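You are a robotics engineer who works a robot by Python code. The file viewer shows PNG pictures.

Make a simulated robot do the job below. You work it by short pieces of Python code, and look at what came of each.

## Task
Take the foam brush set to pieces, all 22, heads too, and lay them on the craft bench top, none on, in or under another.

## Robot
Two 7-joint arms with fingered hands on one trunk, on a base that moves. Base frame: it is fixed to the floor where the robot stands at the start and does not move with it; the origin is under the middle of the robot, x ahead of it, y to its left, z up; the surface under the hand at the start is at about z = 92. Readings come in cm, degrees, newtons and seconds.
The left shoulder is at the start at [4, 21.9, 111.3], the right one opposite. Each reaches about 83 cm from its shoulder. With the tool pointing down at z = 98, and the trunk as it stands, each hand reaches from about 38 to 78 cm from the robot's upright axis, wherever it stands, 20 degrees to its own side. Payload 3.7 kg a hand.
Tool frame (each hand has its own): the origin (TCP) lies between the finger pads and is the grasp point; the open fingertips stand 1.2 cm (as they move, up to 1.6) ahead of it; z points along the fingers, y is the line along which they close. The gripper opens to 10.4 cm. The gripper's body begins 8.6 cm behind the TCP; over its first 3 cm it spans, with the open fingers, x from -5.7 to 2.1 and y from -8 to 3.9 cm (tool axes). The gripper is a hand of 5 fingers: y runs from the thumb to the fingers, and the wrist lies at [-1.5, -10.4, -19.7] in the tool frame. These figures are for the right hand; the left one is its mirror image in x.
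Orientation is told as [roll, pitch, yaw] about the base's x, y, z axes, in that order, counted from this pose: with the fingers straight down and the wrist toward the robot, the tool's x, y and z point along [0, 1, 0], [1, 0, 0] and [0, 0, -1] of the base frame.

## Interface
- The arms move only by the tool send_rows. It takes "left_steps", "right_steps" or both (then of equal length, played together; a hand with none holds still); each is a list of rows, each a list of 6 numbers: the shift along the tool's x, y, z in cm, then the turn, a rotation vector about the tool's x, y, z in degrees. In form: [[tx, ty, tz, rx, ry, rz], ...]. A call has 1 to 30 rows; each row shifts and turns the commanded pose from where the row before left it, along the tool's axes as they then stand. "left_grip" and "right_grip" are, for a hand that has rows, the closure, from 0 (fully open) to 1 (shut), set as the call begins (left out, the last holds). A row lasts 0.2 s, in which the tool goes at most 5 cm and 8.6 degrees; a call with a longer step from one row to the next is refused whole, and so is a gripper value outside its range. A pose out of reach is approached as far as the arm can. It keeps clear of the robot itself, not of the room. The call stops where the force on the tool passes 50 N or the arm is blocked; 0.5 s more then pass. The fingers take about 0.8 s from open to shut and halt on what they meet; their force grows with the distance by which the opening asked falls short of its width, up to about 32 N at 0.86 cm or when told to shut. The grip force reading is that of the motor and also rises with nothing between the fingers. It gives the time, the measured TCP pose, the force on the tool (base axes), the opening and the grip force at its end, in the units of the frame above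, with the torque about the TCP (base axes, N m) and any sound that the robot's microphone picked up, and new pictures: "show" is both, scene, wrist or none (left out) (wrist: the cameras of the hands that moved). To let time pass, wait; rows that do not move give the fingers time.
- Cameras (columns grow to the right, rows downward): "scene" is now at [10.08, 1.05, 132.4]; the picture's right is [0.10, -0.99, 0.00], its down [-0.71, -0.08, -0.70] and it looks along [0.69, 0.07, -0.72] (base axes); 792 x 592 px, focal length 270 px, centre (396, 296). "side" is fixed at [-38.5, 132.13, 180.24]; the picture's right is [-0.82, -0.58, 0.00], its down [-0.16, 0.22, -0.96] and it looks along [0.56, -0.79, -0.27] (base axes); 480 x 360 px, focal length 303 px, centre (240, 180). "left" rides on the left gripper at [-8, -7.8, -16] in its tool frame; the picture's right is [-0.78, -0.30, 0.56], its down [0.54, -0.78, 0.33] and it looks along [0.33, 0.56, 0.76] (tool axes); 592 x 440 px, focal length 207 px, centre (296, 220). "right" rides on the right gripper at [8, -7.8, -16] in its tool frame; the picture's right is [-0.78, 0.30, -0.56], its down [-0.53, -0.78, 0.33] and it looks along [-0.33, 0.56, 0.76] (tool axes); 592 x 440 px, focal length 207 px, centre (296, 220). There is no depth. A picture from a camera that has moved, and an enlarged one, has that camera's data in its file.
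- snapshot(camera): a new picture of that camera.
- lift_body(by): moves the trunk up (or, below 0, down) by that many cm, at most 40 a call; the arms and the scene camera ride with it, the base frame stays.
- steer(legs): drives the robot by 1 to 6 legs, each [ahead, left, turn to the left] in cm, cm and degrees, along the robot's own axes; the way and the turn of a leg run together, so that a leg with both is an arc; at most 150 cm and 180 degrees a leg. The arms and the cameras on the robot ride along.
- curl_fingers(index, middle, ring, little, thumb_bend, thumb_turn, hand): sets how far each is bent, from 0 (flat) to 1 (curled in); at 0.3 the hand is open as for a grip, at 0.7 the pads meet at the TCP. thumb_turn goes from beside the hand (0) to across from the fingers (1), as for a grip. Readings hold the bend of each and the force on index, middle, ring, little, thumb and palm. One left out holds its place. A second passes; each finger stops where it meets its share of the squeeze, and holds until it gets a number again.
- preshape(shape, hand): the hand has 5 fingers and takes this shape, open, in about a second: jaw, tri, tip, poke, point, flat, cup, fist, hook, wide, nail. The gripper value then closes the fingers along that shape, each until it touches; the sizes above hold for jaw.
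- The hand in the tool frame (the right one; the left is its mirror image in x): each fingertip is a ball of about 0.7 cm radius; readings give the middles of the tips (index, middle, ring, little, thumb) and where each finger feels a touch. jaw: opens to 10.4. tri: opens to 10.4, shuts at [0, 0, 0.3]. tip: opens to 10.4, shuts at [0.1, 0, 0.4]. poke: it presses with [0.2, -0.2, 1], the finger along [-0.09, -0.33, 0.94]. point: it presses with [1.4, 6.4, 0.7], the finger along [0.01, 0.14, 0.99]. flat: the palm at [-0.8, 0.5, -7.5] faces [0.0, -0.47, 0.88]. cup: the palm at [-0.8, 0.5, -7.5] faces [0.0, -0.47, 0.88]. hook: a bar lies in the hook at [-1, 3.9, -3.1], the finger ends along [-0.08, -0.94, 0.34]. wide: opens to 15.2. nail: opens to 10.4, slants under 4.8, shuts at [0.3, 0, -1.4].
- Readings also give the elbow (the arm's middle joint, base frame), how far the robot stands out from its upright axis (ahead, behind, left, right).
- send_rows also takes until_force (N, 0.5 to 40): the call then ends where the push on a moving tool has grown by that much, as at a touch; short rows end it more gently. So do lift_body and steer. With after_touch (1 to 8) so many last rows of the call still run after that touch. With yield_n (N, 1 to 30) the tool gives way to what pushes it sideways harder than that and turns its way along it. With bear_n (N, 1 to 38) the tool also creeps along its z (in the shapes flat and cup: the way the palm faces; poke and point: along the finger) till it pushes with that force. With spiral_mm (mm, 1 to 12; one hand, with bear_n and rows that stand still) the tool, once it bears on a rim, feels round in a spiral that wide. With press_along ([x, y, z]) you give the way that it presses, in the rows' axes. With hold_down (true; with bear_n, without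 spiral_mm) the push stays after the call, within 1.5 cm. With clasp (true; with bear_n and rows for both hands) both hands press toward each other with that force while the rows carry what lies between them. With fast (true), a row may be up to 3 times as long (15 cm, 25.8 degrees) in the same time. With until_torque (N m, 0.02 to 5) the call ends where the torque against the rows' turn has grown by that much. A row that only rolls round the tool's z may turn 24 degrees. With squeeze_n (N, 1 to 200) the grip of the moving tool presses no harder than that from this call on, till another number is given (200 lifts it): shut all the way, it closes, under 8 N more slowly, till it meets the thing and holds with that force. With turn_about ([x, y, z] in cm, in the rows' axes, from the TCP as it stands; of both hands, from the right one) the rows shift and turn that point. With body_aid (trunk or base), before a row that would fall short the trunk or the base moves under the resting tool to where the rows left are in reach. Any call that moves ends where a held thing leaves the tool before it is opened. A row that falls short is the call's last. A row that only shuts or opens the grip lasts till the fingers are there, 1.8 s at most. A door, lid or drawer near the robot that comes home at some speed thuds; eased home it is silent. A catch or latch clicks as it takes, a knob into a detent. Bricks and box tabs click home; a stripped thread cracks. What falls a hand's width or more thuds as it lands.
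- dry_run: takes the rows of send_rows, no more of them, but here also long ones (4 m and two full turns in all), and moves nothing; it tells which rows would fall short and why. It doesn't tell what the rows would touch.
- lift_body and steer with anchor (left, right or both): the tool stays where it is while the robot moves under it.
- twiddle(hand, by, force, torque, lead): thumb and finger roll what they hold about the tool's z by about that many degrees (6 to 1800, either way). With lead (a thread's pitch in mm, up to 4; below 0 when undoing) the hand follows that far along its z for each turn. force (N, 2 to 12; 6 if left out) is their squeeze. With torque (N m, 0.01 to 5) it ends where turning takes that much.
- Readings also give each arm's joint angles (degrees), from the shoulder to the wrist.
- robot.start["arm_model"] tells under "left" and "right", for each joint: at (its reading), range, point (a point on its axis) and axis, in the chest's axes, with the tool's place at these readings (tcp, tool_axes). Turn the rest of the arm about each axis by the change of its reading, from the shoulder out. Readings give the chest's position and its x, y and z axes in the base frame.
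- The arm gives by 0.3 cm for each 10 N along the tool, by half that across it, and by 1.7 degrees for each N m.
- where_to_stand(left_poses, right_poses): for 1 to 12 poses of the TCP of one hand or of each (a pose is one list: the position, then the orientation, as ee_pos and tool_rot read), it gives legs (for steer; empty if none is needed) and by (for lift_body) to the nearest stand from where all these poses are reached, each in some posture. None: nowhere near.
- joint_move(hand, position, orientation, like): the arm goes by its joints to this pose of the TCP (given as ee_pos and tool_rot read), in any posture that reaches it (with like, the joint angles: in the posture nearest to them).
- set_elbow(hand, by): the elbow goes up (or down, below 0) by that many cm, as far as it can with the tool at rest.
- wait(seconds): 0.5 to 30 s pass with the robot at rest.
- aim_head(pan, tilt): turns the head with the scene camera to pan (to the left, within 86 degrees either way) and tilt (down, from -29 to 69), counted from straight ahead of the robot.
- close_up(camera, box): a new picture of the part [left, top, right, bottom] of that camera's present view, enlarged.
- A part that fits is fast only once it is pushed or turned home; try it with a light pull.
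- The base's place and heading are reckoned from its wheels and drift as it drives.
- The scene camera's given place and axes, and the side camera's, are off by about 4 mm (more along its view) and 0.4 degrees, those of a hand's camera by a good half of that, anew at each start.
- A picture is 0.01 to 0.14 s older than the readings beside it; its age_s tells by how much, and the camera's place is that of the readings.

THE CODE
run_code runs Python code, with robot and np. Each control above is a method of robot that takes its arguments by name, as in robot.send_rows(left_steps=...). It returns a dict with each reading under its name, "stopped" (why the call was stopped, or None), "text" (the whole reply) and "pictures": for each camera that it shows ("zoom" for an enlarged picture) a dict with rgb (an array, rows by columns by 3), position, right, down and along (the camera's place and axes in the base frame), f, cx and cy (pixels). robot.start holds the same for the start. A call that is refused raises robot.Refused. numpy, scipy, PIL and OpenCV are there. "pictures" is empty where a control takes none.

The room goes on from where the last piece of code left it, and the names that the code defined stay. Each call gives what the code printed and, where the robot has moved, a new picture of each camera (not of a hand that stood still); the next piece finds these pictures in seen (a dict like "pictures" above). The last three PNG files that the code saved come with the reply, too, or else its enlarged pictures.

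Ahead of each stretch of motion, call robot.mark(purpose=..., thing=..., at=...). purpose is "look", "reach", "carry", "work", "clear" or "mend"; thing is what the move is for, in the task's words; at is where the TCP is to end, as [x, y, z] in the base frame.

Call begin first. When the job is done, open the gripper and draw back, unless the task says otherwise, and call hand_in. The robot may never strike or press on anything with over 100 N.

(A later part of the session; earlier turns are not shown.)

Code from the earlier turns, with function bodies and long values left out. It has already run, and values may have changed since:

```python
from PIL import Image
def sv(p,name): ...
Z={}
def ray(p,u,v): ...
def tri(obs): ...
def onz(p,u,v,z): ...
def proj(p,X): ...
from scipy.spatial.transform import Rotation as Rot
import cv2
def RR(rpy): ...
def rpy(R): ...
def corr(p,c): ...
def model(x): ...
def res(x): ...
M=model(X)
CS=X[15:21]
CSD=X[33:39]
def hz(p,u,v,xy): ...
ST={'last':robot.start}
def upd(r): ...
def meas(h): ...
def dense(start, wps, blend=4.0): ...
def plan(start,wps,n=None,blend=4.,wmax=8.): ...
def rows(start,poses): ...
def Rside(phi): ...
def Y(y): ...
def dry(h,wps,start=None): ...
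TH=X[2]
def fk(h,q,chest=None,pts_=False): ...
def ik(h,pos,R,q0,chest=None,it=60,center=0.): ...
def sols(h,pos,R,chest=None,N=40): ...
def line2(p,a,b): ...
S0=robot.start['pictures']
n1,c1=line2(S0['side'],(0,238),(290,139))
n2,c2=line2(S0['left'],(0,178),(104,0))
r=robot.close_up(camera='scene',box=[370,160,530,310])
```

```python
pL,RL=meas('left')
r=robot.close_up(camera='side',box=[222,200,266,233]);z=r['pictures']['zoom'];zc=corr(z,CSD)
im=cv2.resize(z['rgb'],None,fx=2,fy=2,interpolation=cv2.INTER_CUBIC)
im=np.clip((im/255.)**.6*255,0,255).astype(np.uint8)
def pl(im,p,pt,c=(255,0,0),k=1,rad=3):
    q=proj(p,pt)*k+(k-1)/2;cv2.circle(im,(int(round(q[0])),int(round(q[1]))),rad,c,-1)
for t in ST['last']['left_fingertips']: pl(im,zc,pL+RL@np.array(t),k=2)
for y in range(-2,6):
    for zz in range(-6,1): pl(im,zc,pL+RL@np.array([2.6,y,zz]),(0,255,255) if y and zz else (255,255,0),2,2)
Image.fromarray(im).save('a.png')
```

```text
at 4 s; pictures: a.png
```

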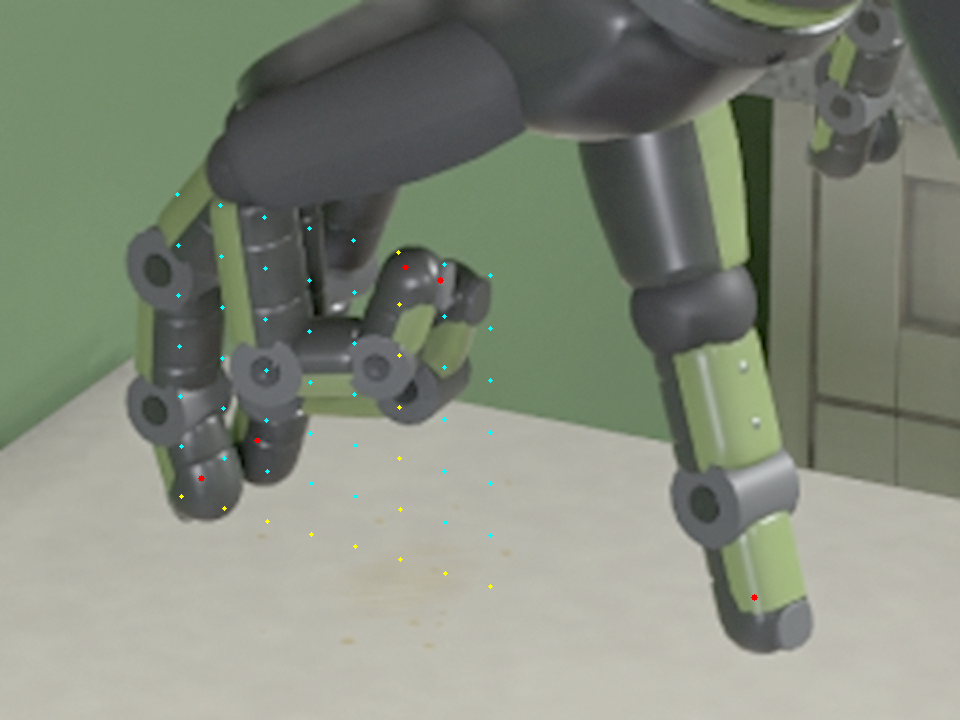

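```python
CMD={h:meas(h) for h in('left','right')}
def brief(r,hs=('left','right')):
    print('t',r['clock'],'stopped',r['stopped'])
    for h in hs:
        print(' ',h,r[h+'_ee_pos'],r[h+'_tool_rot'],'F',r[h+'_ft_force'],'T',r[h+'_wrist_torque'],'w',r[h+'_grip_width'],r[h+'_gripper_force'],r[h+'_finger forces'],'el',r[h+'_elbow'],'q',np.round(r[h+'_joint angles']))
    for ln in r['text'].split('\n'):
        if not any(ln.startswith(a) for a in('left_','right_','clock','trunk','robot x','stands','chest','head')): print('  >',ln)
def go(left=None,right=None,lg=None,rg=None,n=None,blend=4.,pre=None,post=None,quiet=False,**kw):
    pre=pre or {};post=post or {}
    W={'left':left,'right':right};W={h:w for h,w in W.items() if w is not None}
    N=max([n or 0]+[(len(plan(CMD[h],w,blend=blend)) if w else 1)+pre.get(h,0)+post.get(h,0) for h,w in W.items()])
    PS={}
    for h,w in W.items():
        if w:
            ps=plan(CMD[h],w,N-pre.get(h,0)-post.get(h,0),blend);PS[h]=[CMD[h]]*pre.get(h,0)+ps+[ps[-1]]*post.get(h,0)
        else: PS[h]=[CMD[h]]*N
    assert N<=30,N
    a={h+'_steps':rows(CMD[h],PS[h]) for h in PS}
    if lg is not None:a['left_grip']=lg
    if rg is not None:a['right_grip']=rg
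    r=upd(robot.send_rows(**a,**kw))
    for h in PS:
        CMD[h]=PS[h][-1] if not r['stopped'] else meas(h)
        e=np.linalg.norm(meas(h)[0]-CMD[h][0])
        if e>.3:print('!!',h,'off by',meas(h)[0]-CMD[h][0])
    if not quiet or r['stopped']:brief(r,list(PS))
    return r
def G(w): return float(1-w/10.4)
q0=np.array(ST['last']['left_joint angles']);q1,e,_=ik('left',[53.55,20.15,117],Y(TH),[108,44,-92,100,70,-90,76]);print(q1,e)
for t in np.linspace(0,1,6):
    p,R,PP,_=fk('left',q0+(q1-q0)*t,None,True);print(p,rpy(R),'wrist',PP[5],'elbow',PP[3])
HP=np.array([47,-14,105.])
robot.mark(purpose='reach',thing='handle of the green foam brush',at=HP.tolist())
r=go(right=[(HP,Rside(90))],rg=G(5))
```

```text
[111.38  42.64 -89.95 100.54  72.25 -92.02  74.11] 0.0010183139768618061
[ 26.14  38.98 130.97] [ 0.07 -0.07  0.1 ] wrist [ 15.67  40.44 150.68] elbow [ -3.99  50.98 131.61]
[ 31.67  40.47 126.02] [-14.3    2.44   7.08] wrist [ 21.33  45.57 145.19] elbow [  1.02  53.36 125.48]
[ 38.37  37.56 121.5 ] [-21.22   7.79   9.73] wrist [ 29.11  44.65 140.59] elbow [  8.2   53.51 121.99]
[ 44.62  31.58 118.4 ] [-19.91  11.48  11.28] wrist [ 36.51  38.25 138.16] elbow [ 16.    51.47 121.84]
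[ 49.56  24.98 116.83] [-11.62   9.81  14.45] wrist [ 41.37  28.49 137.35] elbow [ 22.75  47.5  124.94]
[ 53.55  20.15 117.  ] [-0.   -0.   18.66] wrist [ 43.17  18.24 136.72] elbow [ 27.11  41.99 130.45]
t 7.7 stopped None
  right [46.96, -14.13, 105.01] [90.0, 0.0, 0.2] F [-0.2, 0.4, 0.3] T [0.0, -0.01, 0.02] w 4.96 0.0 [0.0, 0.0, 0.0, 0.1, 0.0, 0.1] el [15.86, -50.79, 116.32] q [  67.   69.  -96.  109. -131.  -25.  -69.]
  > right joints allow a turn about the tool's z of: [50.0, -140.0]
at 8 s; pictures: scene, right, side
```

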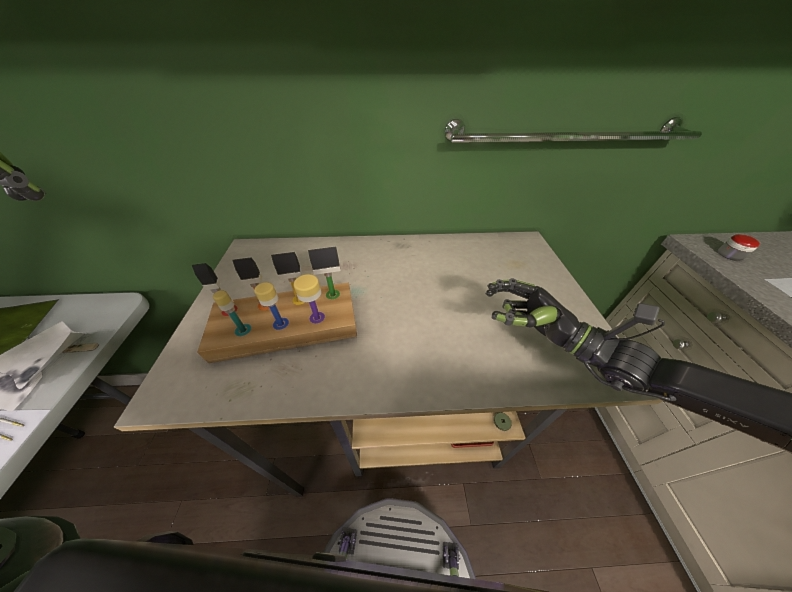

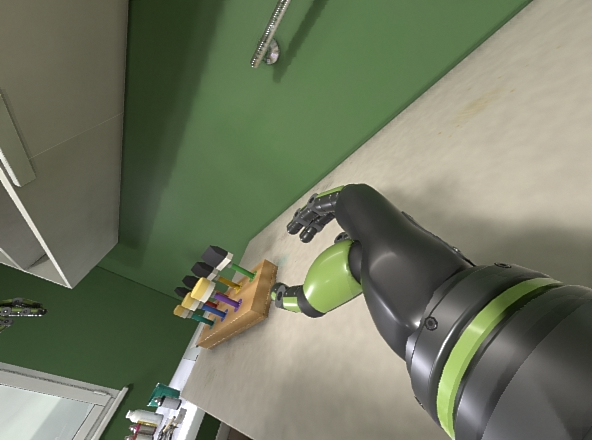

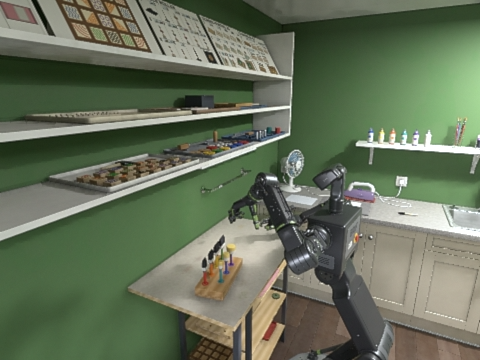

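```python
r=robot.close_up(camera='right',box=[165,240,285,330]);Z['r2']=r['pictures']['zoom'];sv(Z['r2'],'b.png')
robot.mark(purpose='reach',thing='head of the green foam brush',at=[53.55,20.15,107.3])
r=upd(robot.joint_move(hand='left',position=[53.55,20.15,116.5],orientation=[0,0,float(TH)],like=[float(a) for a in q1]));brief(r,['left'])
CMD['left']=(np.array([53.55,20.15,116.5]),Y(TH))
def zoomat(cam,X3,half,name=None,marks=(),c=None,gam=1.):
    p=robot.snapshot(camera=cam)['pictures'][cam]
    u,v=proj(corr(p,c) if c is not None else p,X3);H_,W_=p['rgb'].shape[:2];hw=half*W_/H_
    u=min(max(u,hw),W_-hw);v=min(max(v,half),H_-half)
    z=robot.close_up(camera=cam,box=[int(u-hw),int(v-half),int(u+hw),int(v+half)])['pictures']['zoom']
    if c is not None:z=corr(z,c)
    im=np.ascontiguousarray(np.clip((z['rgb']/255.)**gam*255,0,255).astype(np.uint8))
    for m in marks: pl(im,z,m,rad=2)
    if name:Image.fromarray(im).save(name)
    return z
mk=list(M.values())
Z['l3']=zoomat('left',M['green']+[-3,3,6],70,'a.png',mk)
im=Z['r2']['rgb'].copy()
for m in mk:pl(im,Z['r2'],m,rad=2)
Image.fromarray(im).save('b.png')
```

```text
t 11.7 stopped None
  left [53.57, 20.03, 116.28] [-0.1, 0.0, 18.4] F [-0.2, 0.1, 1.4] T [0.03, 0.02, -0.01] w 10.23 0.1 [0.1, 0.0, 0.1, 0.0, 0.0, 0.0] el [27.27, 42.34, 129.06] q [108.  43. -86. 102.  70. -94.  74.]
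at 12 s; pictures: scene, left, side, a.png, b.png
```

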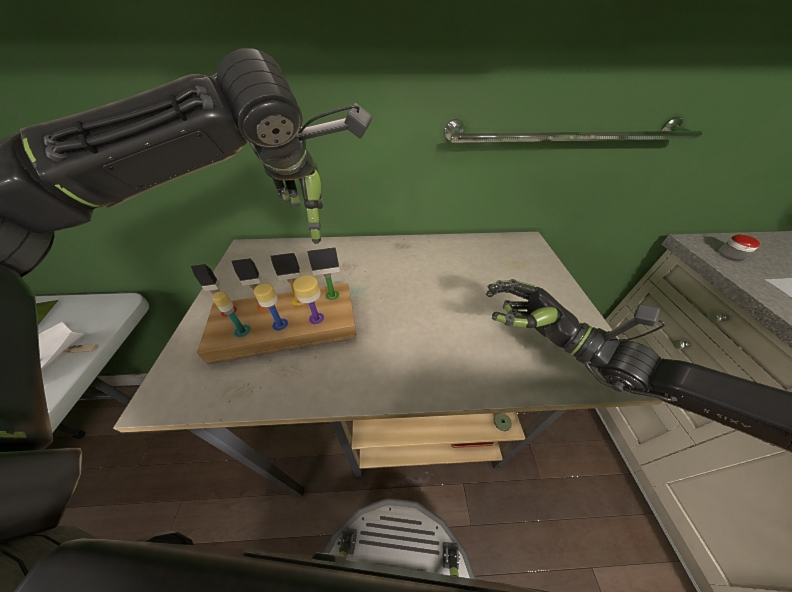

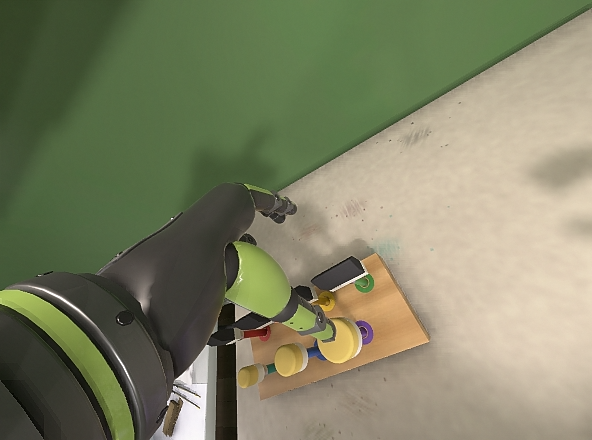

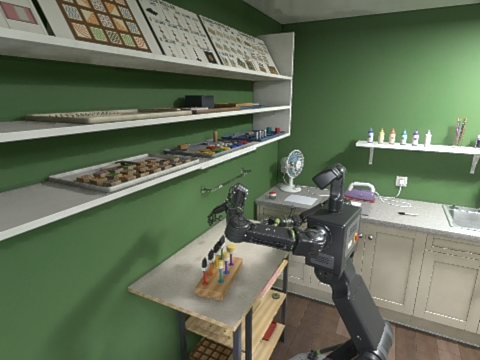

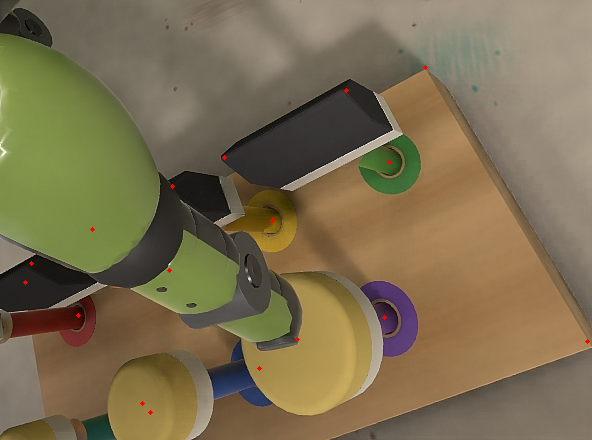

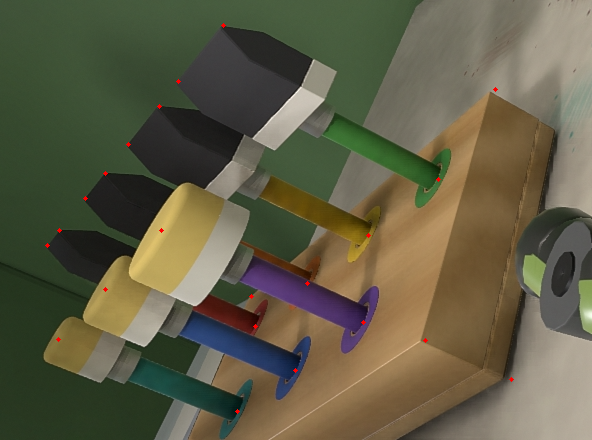

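```python
pg=np.r_[M['green'][:2],107.3]
r=go(left=[(pg+[0,0,4],Y(TH),2.5),(pg,Y(TH),1.5)],lg=G(4.4))
r=go(left=[],lg=1.,squeeze_n=18)
print(r['left_fingertips'])
robot.mark(purpose='carry',thing='green foam brush',at=(pg+[0,0,6]).tolist())
r=go(left=[(pg+[0,0,1.5],Y(TH),.5)],until_force=6)
z=zoomat('right',M['green']+[0,0,7],40,'a.png')
```

```text
t 13.3 stopped None
  left [53.59, 20.18, 107.16] [-0.1, 0.0, 18.4] F [-0.5, 0.8, -0.5] T [0.01, -0.02, 0.0] w 4.36 0.1 [0.1, 0.0, 0.0, 0.0, 0.0, 0.0] el [27.12, 43.08, 125.16] q [100.  46. -92. 107.  62. -86.  80.]
  > left joints allow a turn about the tool's z of: [160.0, -130.0]
t 15.0 stopped None
  left [53.58, 20.17, 107.17] [-0.1, 0.0, 18.4] F [0.5, 0.0, -1.2] T [-0.02, 0.0, 0.01] w 1.55 18.2 [5.2, 4.0, 0.0, 0.0, 9.0, 0.0] el [27.12, 43.08, 125.16] q [100.  46. -92. 107.  62. -86.  80.]
  > left joints allow a turn about the tool's z of: [160.0, -130.0]
[[-0.91, 1.16, 0.45], [0.91, 1.35, 0.31], [2.5, -0.78, -5.72], [3.55, -0.81, -6.32], [-0.03, -1.56, 0.32]]
t 16.5 stopped None
  left [53.48, 20.07, 108.81] [-0.2, -0.1, 18.4] F [0.0, -0.1, -1.3] T [-0.01, -0.04, -0.02] w 1.31 18.0 [9.2, 6.4, 0.1, 0.0, 15.5, 0.0] el [27.15, 42.96, 125.78] q [101.  45. -91. 107.  63. -88.  79.]
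  > left joints allow a turn about the tool's z of: [160.0, -130.0]
at 17 s; pictures: scene, left, side, a.png
```

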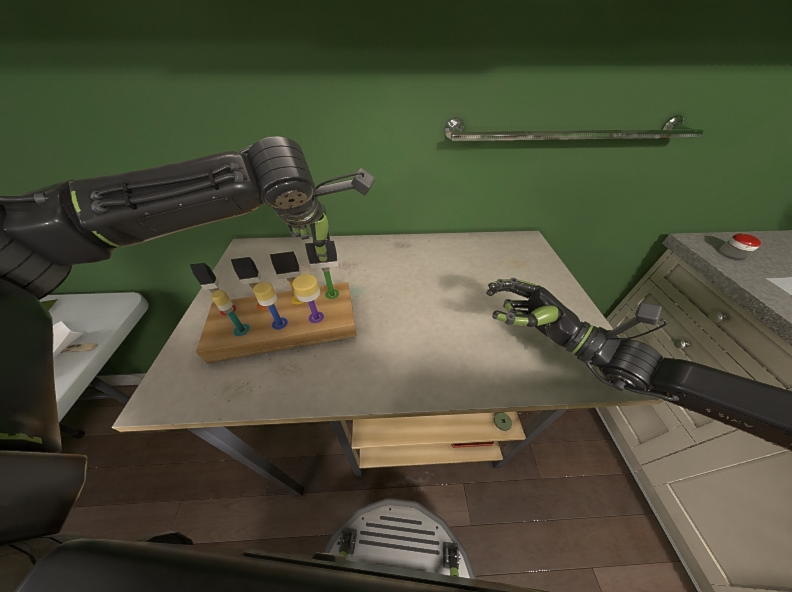

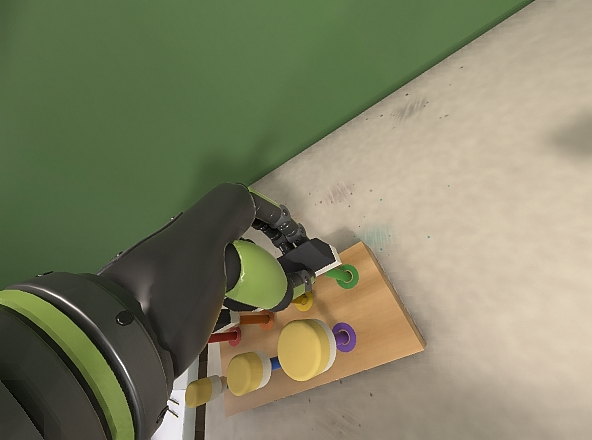

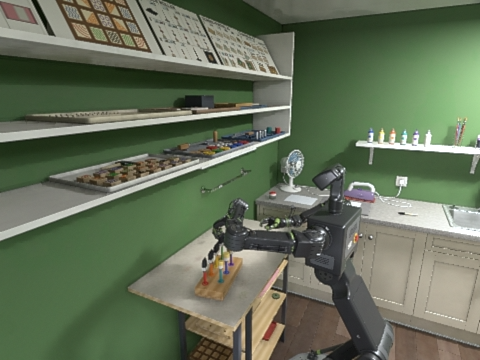

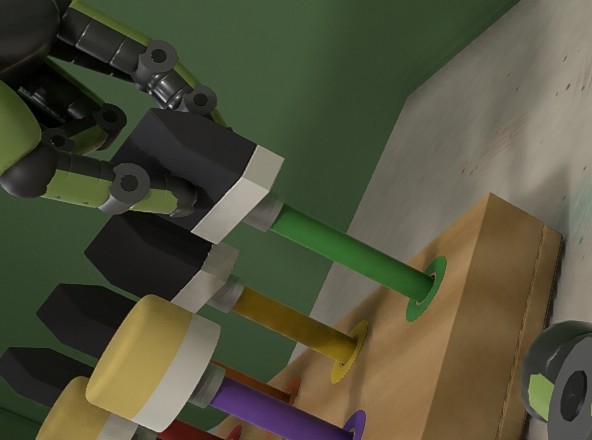

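```python
YH=-25.
LH=np.array([47,-13.65,113.5])
robot.mark(purpose='carry',thing='green foam brush',at=LH.tolist())
r=go(left=[(pg+[0,0,6.6],Y(TH),2.,1.2),([48,-4,113.7],Y(-15),4.),(LH,Y(YH),2.5)])
pR,RRr=meas('right');pL,RL=meas('left')
ax=[pL+RL@[0,0,k] for k in range(0,15,1)]
tips=[pR+RRr@np.array(t) for t in r['right_fingertips']]
Z['h1']=zoomat('right',HP+[0,0,1.5],95,'a.png',ax+tips)
Z['h2']=zoomat('scene',HP+[0,0,1.5],50,'b.png',ax+tips,CS)
Z['h3']=zoomat('left',HP+[0,0,1.5],55,'c.png',ax+tips)
```

```text
t 19.9 stopped None
  left [46.74, -13.76, 113.54] [-0.1, 0.2, -24.6] F [-0.3, 0.0, 1.0] T [0.0, 0.0, -0.01] w 1.36 18.9 [9.5, 7.2, 0.0, 0.0, 16.7, 0.1] el [34.48, 21.17, 129.32] q [104.   2. -84.  88.  71. -80.  64.]
  > left joints allow a turn about the tool's z of: [110.0, -70.0]
at 20 s; pictures: scene, left, side, a.png, b.png, c.png
```

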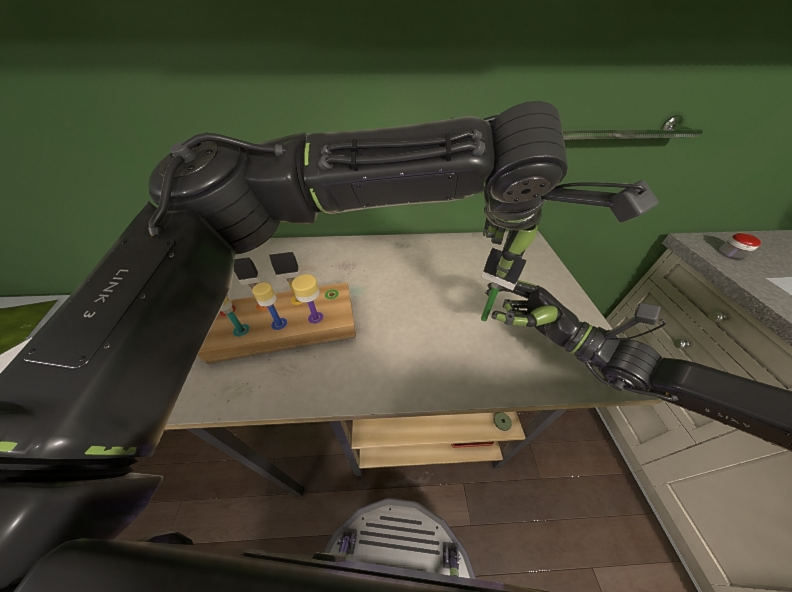

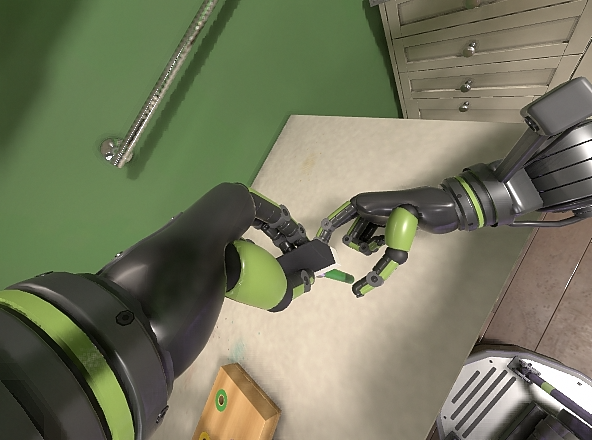

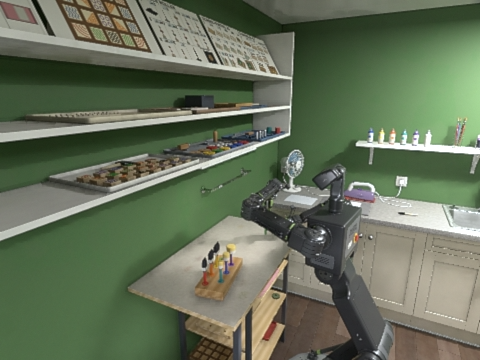

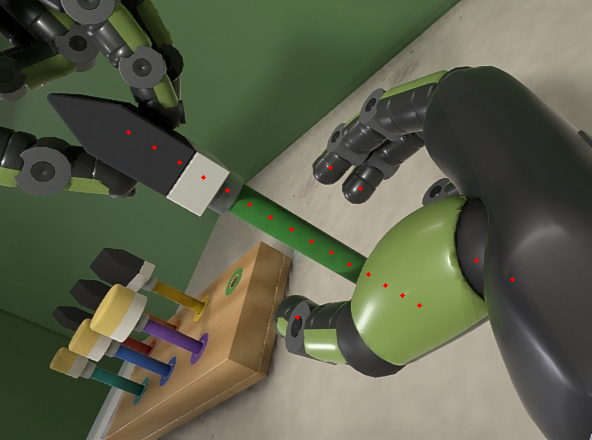

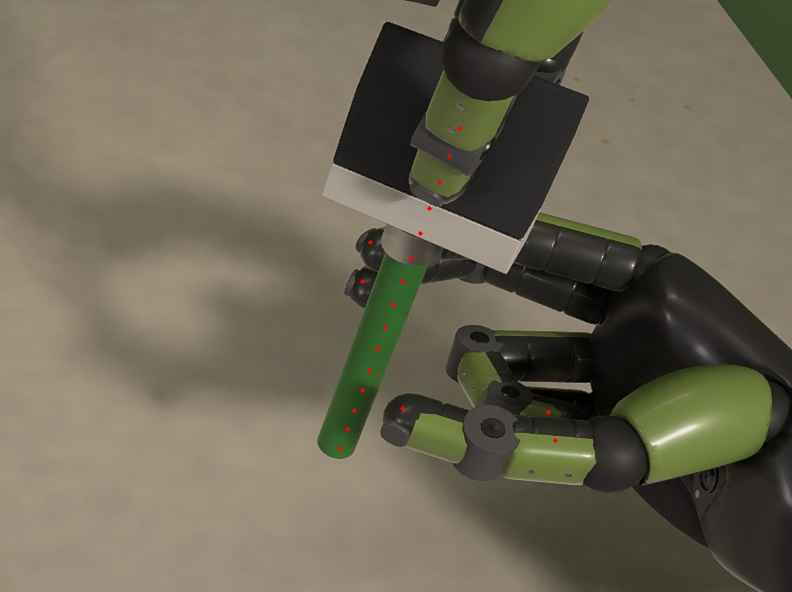

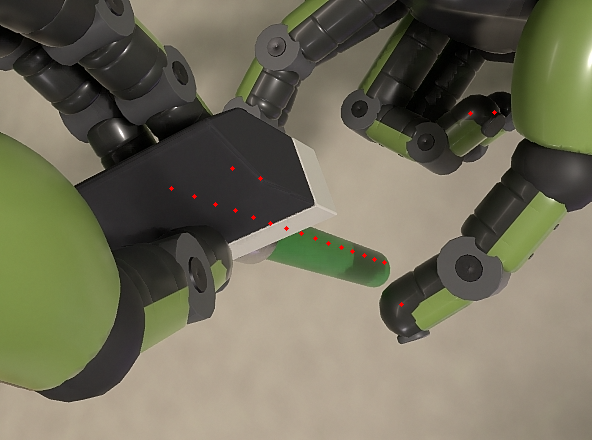

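```python
def axis_at(lines,z):
    A=[];b=[]
    for p,a,c in lines:
        n,d=line2(p,a,c);A.append(n[:2]);b.append(d-n[2]*z)
    x=np.linalg.lstsq(np.array(A),np.array(b),rcond=None)[0];return x,np.array(A)@x-b
Ln=[(Z['h1'],(238,201),(358,266)),(Z['h2'],(403-2,258-4),(337-2,442-4)),(Z['h3'],(283-3,248-3),(372-3,271-3))]
for z in(109,105,100):print(z,axis_at(Ln,z))
print(ST['last']['right_fingertips'],tips[0],tips[1],tips[4])
print('bottom',hz(Z['h2'],335,438,axis_at(Ln,100)[0]))
```

```text
109 (array([ 46.68, -13.34]), array([ 0.09,  0.08, -0.12]))
105 (array([ 46.78, -13.39]), array([ 0.1 ,  0.09, -0.14]))
100 (array([ 46.92, -13.45]), array([ 0.12,  0.11, -0.16]))
[[0.84, 3.2, 0.4], [-0.83, 3.07, 0.27], [-2.54, -0.67, -5.55], [-3.65, -0.88, -6.08], [0.04, -3.31, 0.2]] [ 50.24 -13.71 105.89] [ 50.11 -13.84 104.22] [ 43.73 -13.93 105.1 ]
bottom 99.83000000000503
at 20 s; pictures: none, as the robot has not moved
```

```python
robot.mark(purpose='reach',thing='handle of the green foam brush',at=[46.85,-13.75,105])
r=go(right=[(HP+[-.15,.28,0],Rside(90))],rg=1.,squeeze_n=30,n=6)
print(r['right_fingertips']);brief(r,['left'])
robot.mark(purpose='work',thing='head of the green foam brush',at=(LH+[0,0,3]).tolist())
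r=go(left=[(LH+[0,0,1.2],Y(YH),.4)],until_force=16);brief(r,['right'])
z=zoomat('right',HP+[0,0,5],70,'a.png')
```

```text
t 23.7 stopped None
  right [46.73, -13.76, 104.99] [90.1, 0.1, 0.2] F [0.5, -1.7, 0.2] T [-0.02, 0.04, -0.01] w 0.22 4.6 [1.7, 0.1, 0.0, 0.0, 0.1, 0.0] el [16.08, -51.02, 115.65] q [  68.   69.  -97.  110. -128.  -25.  -72.]
  > right joints allow a turn about the tool's z of: [40.0, -140.0]
[[0.8, 0.56, 0.31], [-0.96, 0.47, 0.27], [-2.5, -0.58, -5.93], [-3.68, -0.67, -6.5], [-0.09, -0.44, 0.17]]
t 23.7 stopped None
  left [46.73, -13.75, 113.59] [0.2, 0.3, -25.0] F [-0.4, 1.2, 0.6] T [0.15, 0.04, -0.01] w 1.35 18.0 [9.2, 6.5, 0.0, 0.1, 17.1, 0.0] el [35.05, 21.2, 129.2] q [104.   2. -84.  88.  71. -80.  64.]
  > right joints allow a turn about the tool's z of: [40.0, -140.0]
t 25.2 stopped None
  left [46.95, -13.77, 114.69] [0.2, 0.2, -25.0] F [-0.6, 1.4, 0.6] T [0.13, 0.01, 0.02] w 1.35 18.0 [9.4, 6.6, 0.1, 0.0, 16.9, 0.0] el [34.76, 20.84, 129.97] q [105.   2. -83.  87.  72. -81.  63.]
  > left joints allow a turn about the tool's z of: [110.0, -70.0]
t 25.2 stopped None
  right [46.73, -13.72, 104.95] [90.1, 0.1, 0.2] F [-0.8, -1.0, 0.5] T [-0.01, -0.02, -0.04] w 0.01 24.4 [0.0, 0.0, 0.0, 0.1, 0.1, 0.0] el [16.08, -51.02, 115.65] q [  68.   69.  -97.  110. -128.  -25.  -72.]
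  > left joints allow a turn about the tool's z of: [110.0, -70.0]
at 25 s; pictures: scene, right, left, side, a.png
```

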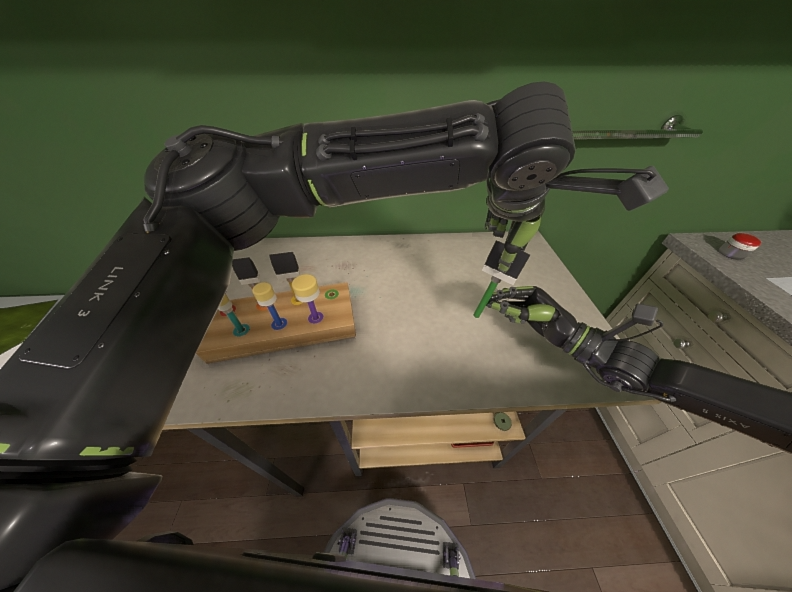

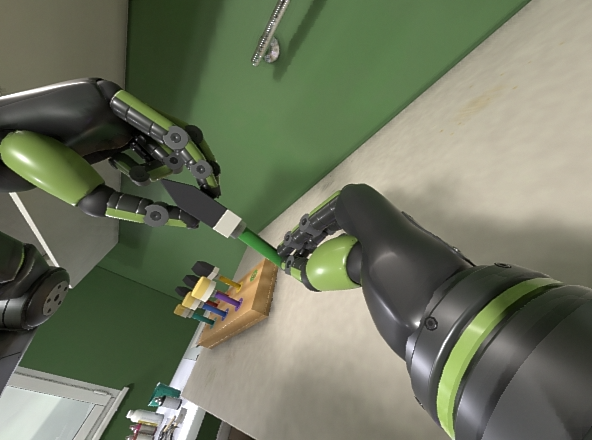

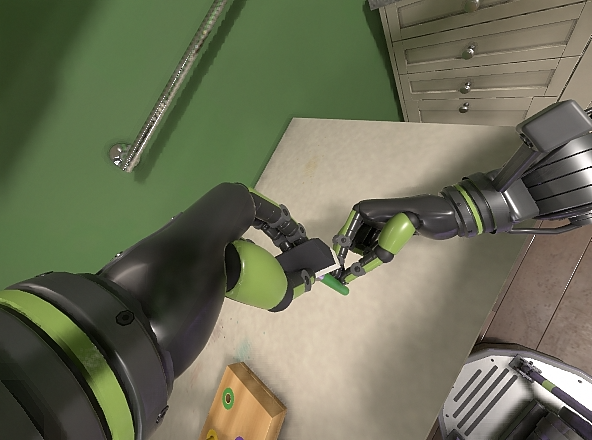

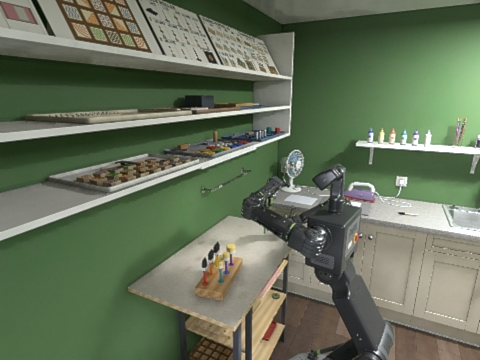

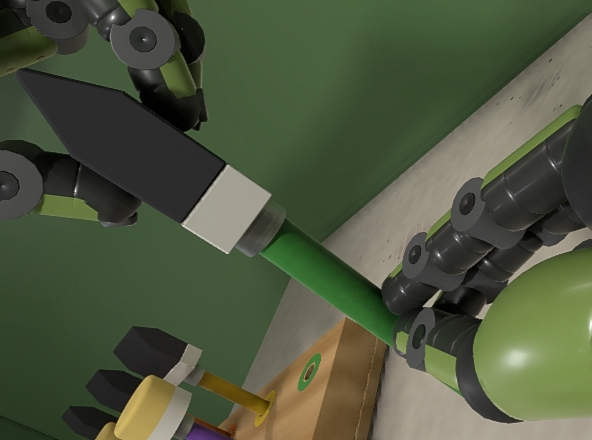

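```python
robot.mark(purpose='mend',thing='handle of the green foam brush',at=[46.85,-13.75,105])
r=go(right=[],rg=G(3.6));brief(r,['left']);print(r['right_fingertips'],r['left_fingertips'])
pR,RRr=meas('right');pL,RL=meas('left')
ax=[pL+RL@[0,0,k] for k in range(0,15,1)]
tips=[pR+RRr@np.array(t) for t in r['right_fingertips']]
Z['h1']=zoomat('right',HP+[0,0,2.5],75,'a.png',ax+tips)
Z['h2']=zoomat('scene',HP+[0,0,1.5],40,'b.png',ax+tips,CS)
Z['h3']=zoomat('left',HP+[0,0,1.5],40,'c.png',ax+tips)
```

```text
t 26.5 stopped None
  right [46.76, -13.79, 105.05] [90.1, 0.1, 0.2] F [0.4, 0.0, -0.3] T [0.01, 0.02, 0.0] w 3.65 0.1 [0.0, 0.0, 0.0, 0.1, 0.0, 0.0] el [16.08, -51.02, 115.65] q [  68.   69.  -97.  110. -128.  -25.  -72.]
  > right joints allow a turn about the tool's z of: [40.0, -140.0]
t 26.5 stopped None
  left [46.96, -13.8, 114.67] [0.0, 0.1, -25.1] F [0.3, 0.4, 0.0] T [0.01, 0.03, -0.04] w 1.33 18.5 [10.1, 6.0, 0.0, 0.0, 16.0, 0.0] el [34.42, 21.21, 129.85] q [105.   2. -83.  87.  72. -81.  63.]
  > right joints allow a turn about the tool's z of: [40.0, -140.0]
[[0.91, 2.49, 0.39], [-0.75, 2.44, 0.39], [-2.5, -0.65, -5.61], [-3.68, -0.88, -6.18], [-0.02, -2.66, 0.25]] [[-0.79, 1.06, 0.36], [0.91, 1.35, 0.31], [2.44, -0.41, -6.49], [3.71, -0.48, -6.98], [0.06, -1.52, 0.25]]
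at 27 s; pictures: scene, right, side, a.png, b.png, c.png
```

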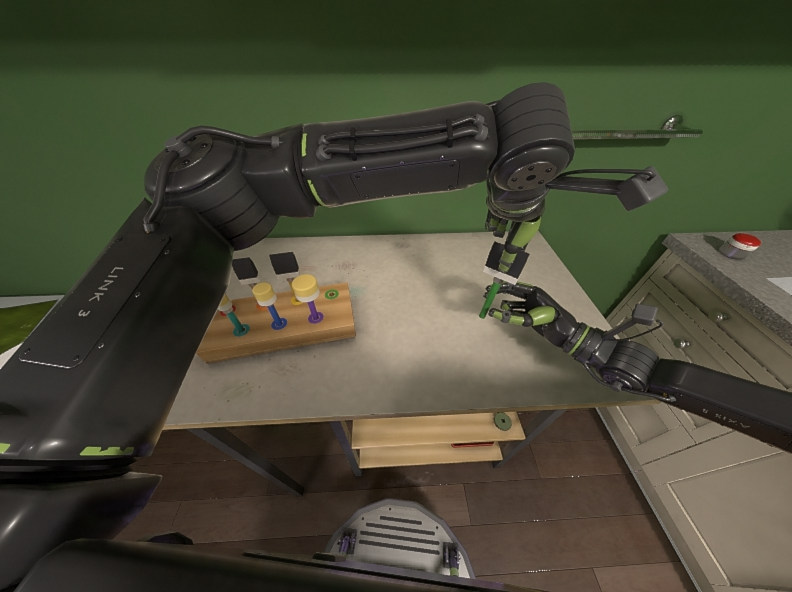

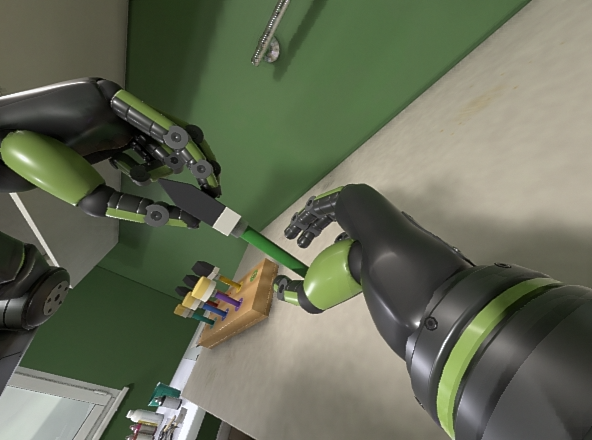

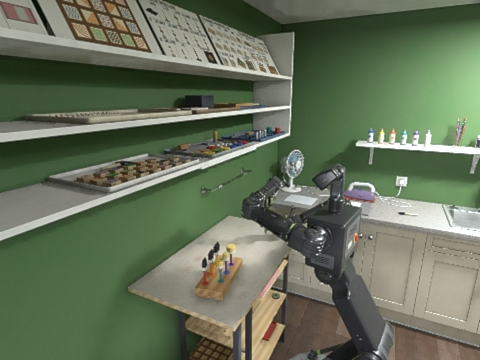

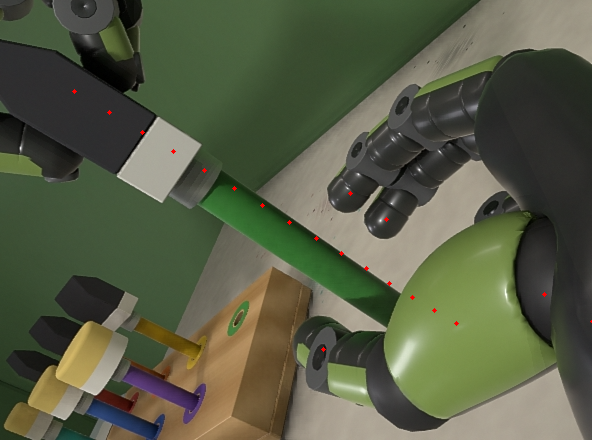

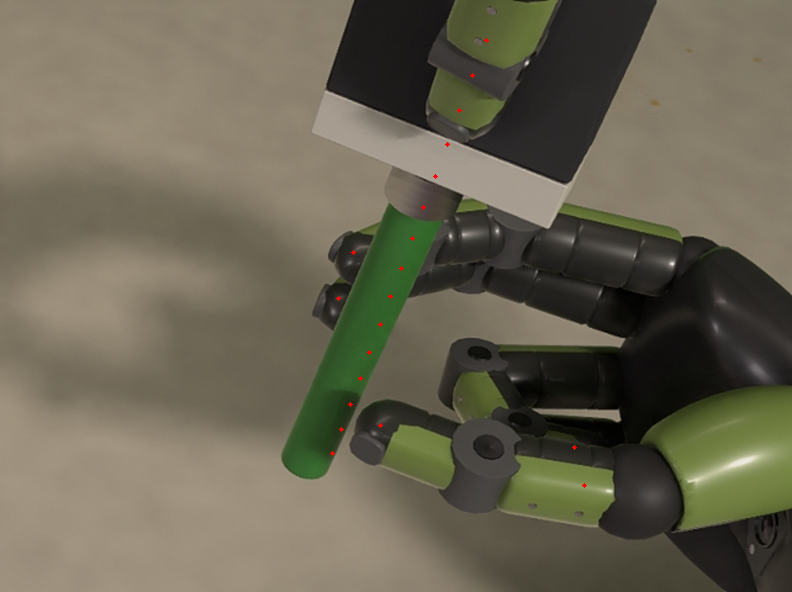

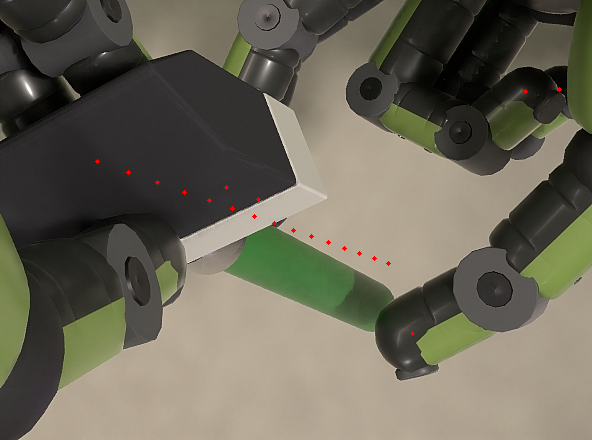

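```python
Ln=[(Z['h1'],(211,189),(391,309)),(Z['h2'],(415-2,213-5),(306-2,455-5)),(Z['h3'],(246-3,252-3),(372-3,308-3))]
for z in(110,105,101):print(z,axis_at(Ln,z),axis_at(Ln[:2],z)[0],axis_at([Ln[0],Ln[2]],z)[0],axis_at(Ln[1:],z)[0])
print(tips[0],tips[1],tips[4],CMD)
```

```text
110 (array([ 46.66, -13.36]), array([ 0.08,  0.09, -0.12])) [ 46.7  -13.48] [ 46.84 -13.17] [ 46.36 -13.33]
105 (array([ 46.56, -13.04]), array([ 0.07,  0.07, -0.1 ])) [ 46.59 -13.14] [ 46.7  -12.89] [ 46.32 -13.02]
101 (array([ 46.48, -12.79]), array([ 0.05,  0.06, -0.08])) [ 46.5  -12.86] [ 46.59 -12.67] [ 46.28 -12.77]
[ 49.25 -13.39 105.96] [ 49.2  -13.39 104.3 ] [ 44.1  -13.55 105.04] {'left': (array([ 47.  , -13.65, 114.7 ]), array([[ 0.42,  0.91,  0.  ],
       [ 0.91, -0.42,  0.  ],
       [ 0.  ,  0.  , -1.  ]])), 'right': (array([ 46.85, -13.72, 105.  ]), array([[0., 1., 0.],
       [0., 0., 1.],
       [1., 0., 0.]]))}
at 27 s; pictures: none, as the robot has not moved
```

```python
a0=np.r_[axis_at(Ln,110)[0],110];a1=np.r_[axis_at(Ln,101)[0],101];d=(a0-a1)/np.linalg.norm(a0-a1)
Qc=Rot.from_rotvec(np.cross(d,[0,0,1])).as_matrix()
pL,RL=meas('left');top=a0+d*(pL[2]-110)/d[2]
pR,_=meas('right')
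tgt=np.array([pR[0]-.05,pR[1]-.3,113.6])
LH1=CMD['left'][0]+(tgt-top);RH1=Qc@CMD['left'][1];print(top,LH1,rpy(RH1))
r=go(left=[(LH1,RH1,.8)])
r=go(right=[],rg=1.,squeeze_n=30,n=5);brief(r,['left']);print(r['right_fingertips'])
z=zoomat('right',HP+[0,0,2.5],70,'a.png');z=zoomat('left',HP+[0,0,1.5],40,'b.png')
```

```text
[ 46.76 -13.66 114.67] [ 46.95 -14.08 113.63] [ -2.79  -2.59 -24.94]
t 27.6 stopped None
  left [46.93, -14.17, 113.66] [-2.7, -2.5, -24.9] F [-0.4, 0.2, -0.5] T [0.05, -0.01, 0.01] w 1.31 18.3 [10.2, 5.7, 0.0, 0.0, 16.0, 0.0] el [35.13, 21.79, 128.86] q [103.   4. -83.  91.  69. -78.  66.]
  > left joints allow a turn about the tool's z of: [120.0, -70.0]
t 30.5 stopped None
  right [46.78, -13.78, 105.03] [90.1, 0.4, 0.1] F [0.9, 0.1, -0.2] T [-0.02, 0.05, -0.02] w 0.0 30.3 [11.9, 1.9, 0.1, 0.0, 25.4, 0.0] el [16.08, -51.02, 115.65] q [  68.   69.  -97.  110. -128.  -25.  -72.]
  > right joints allow a turn about the tool's z of: [40.0, -140.0]
t 30.5 stopped None
  left [46.89, -14.2, 113.7] [-2.8, -2.5, -24.9] F [-1.1, -0.3, 0.0] T [-0.06, 0.02, -0.04] w 1.19 17.9 [10.3, 5.0, 0.0, 0.1, 15.6, 0.0] el [35.13, 21.79, 128.86] q [103.   4. -83.  91.  69. -78.  66.]
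  > right joints allow a turn about the tool's z of: [40.0, -140.0]
[[0.86, 0.34, 0.44], [-0.99, -0.92, -0.17], [-2.5, -0.52, -6.5], [-3.65, -0.63, -7.01], [0.21, -0.29, 0.06]]
at 31 s; pictures: scene, right, left, side, a.png, b.png
```

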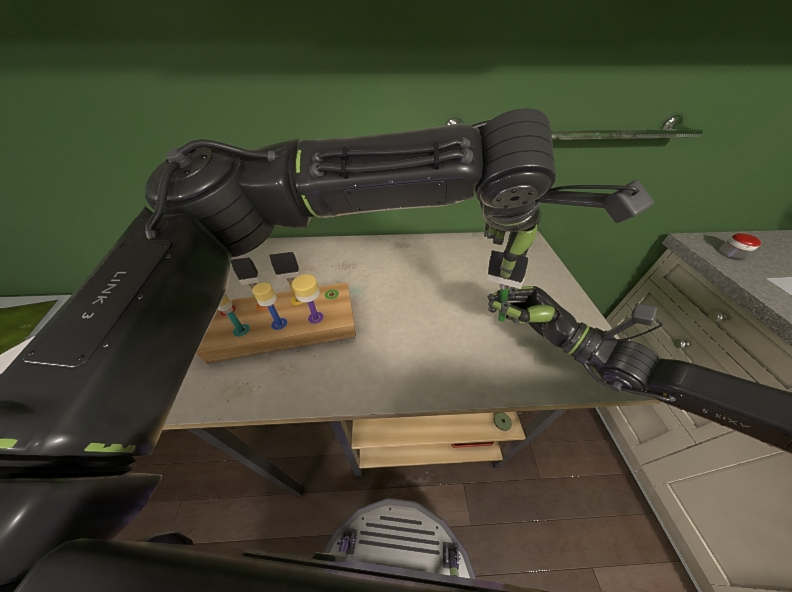

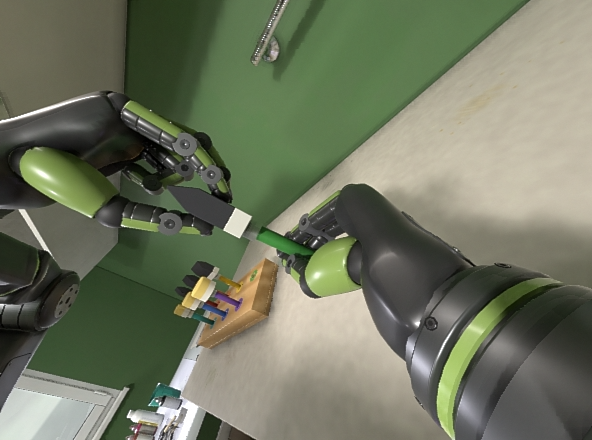

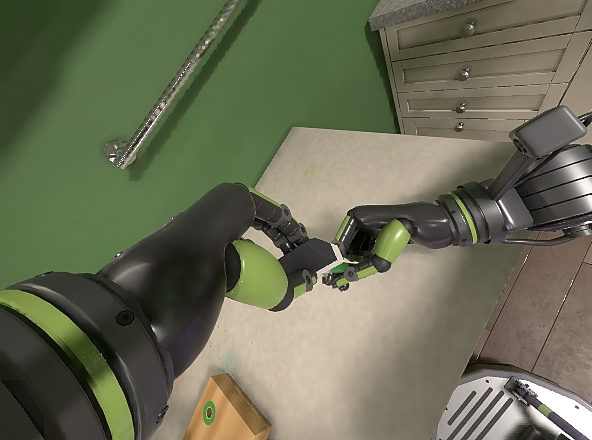

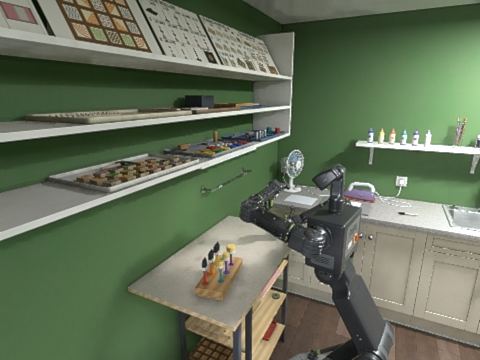

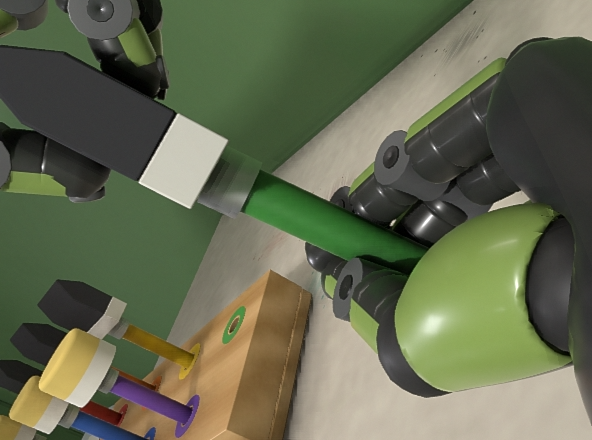

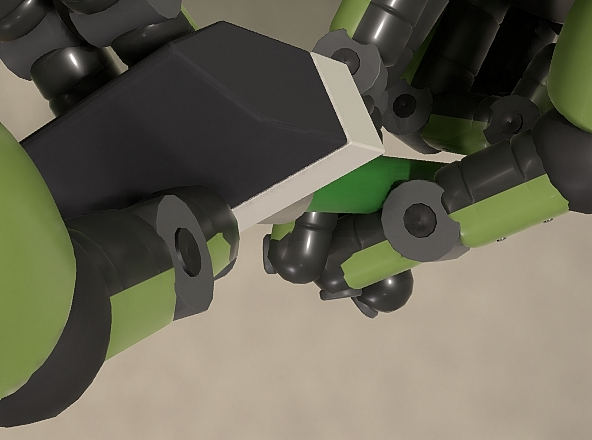

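```python
r=ST['last'];print(r['text'])
pR,RRr=meas('right');pL,RL=meas('left')
ax=[pL+np.array([0,0,-k]) for k in range(0,15,1)]
tips=[pR+RRr@np.array(t) for t in r['right_fingertips']]
Z['h1']=zoomat('right',HP+[0,0,2.5],60,'a.png',ax+tips,gam=.7)
Z['h2']=zoomat('scene',HP+[0,0,1.5],36,'b.png',ax+tips,CS,gam=.7)
Z['h3']=zoomat('side',HP+[0,0,1.5],25,'c.png',ax+tips,CSD,gam=.7)
```

```text
clock: 30.5
left_ee_pos: [46.89, -14.2, 113.7]
left_tool_rot: [-2.8, -2.5, -24.9]
left_ft_force: [-1.1, -0.3, 0.0]
left_mean force: [-0.1, -0.32, 0.02]
left_wrist_torque: [-0.06, 0.02, -0.04]
left_grip_width: 1.19
left_gripper_force: 17.9
left_shape: tri
left_bend: [0.67, 0.66, 1.0, 1.0, 0.64, 1.0]
left_finger forces: [10.3, 5.0, 0.0, 0.1, 15.6, 0.0]
left_fingertips: [[-0.9, 1.15, 0.38], [0.92, 1.21, 0.48], [2.44, -0.41, -6.49], [3.71, -0.48, -6.98], [-0.12, -1.61, 0.31]]
left_touch: [[-0.89, 0.75, 0.39], [0.93, 0.75, 0.43], -, -, [-0.1, -1.1, 0.37]]
left_joint angles: [103.1, 3.8, -82.9, 91.0, 68.7, -77.7, 66.4]
left_elbow: [35.13, 21.79, 128.86]
right_ee_pos: [46.78, -13.78, 105.03]
right_tool_rot: [90.1, 0.4, 0.1]
right_ft_force: [0.9, 0.1, -0.2]
right_mean force: [0.47, 0.15, -0.02]
right_wrist_torque: [-0.02, 0.05, -0.02]
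right_grip_width: 0.0
right_gripper_force: 30.3
right_shape: tri
right_bend: [0.7, 0.75, 1.0, 1.0, 0.69, 1.0]
right_finger forces: [11.9, 1.9, 0.1, 0.0, 25.4, 0.0]
right_fingertips: [[0.86, 0.34, 0.44], [-0.99, -0.92, -0.17], [-2.5, -0.52, -6.5], [-3.65, -0.63, -7.01], [0.21, -0.29, 0.06]]
right_touch: [[1.05, 0.61, -1.41], [-0.77, 0.51, -1.57], -, -, [0.21, -0.4, -0.69]]
right_joint angles: [67.6, 69.2, -97.4, 110.0, -127.9, -24.6, -72.0]
right_elbow: [16.08, -51.02, 115.65]
right joints allow a turn about the tool's z of: [40.0, -140.0]
trunk travel left (down, up): [-45.0, 2.1]
robot x, y, heading: [-0.42, -0.1, 0.4]
stands out: [52.2, 30.7, 27.9, 57.9]
chest position: [0.27, -0.24, 121.05]
chest axes: [[1.0, 0.0, -0.0024], [0.0, 1.0, 0.0019], [0.0024, -0.0019, 1.0]]
head pan, tilt: [5.9, 45.9]
at 31 s; pictures: a.png, b.png, c.png
```

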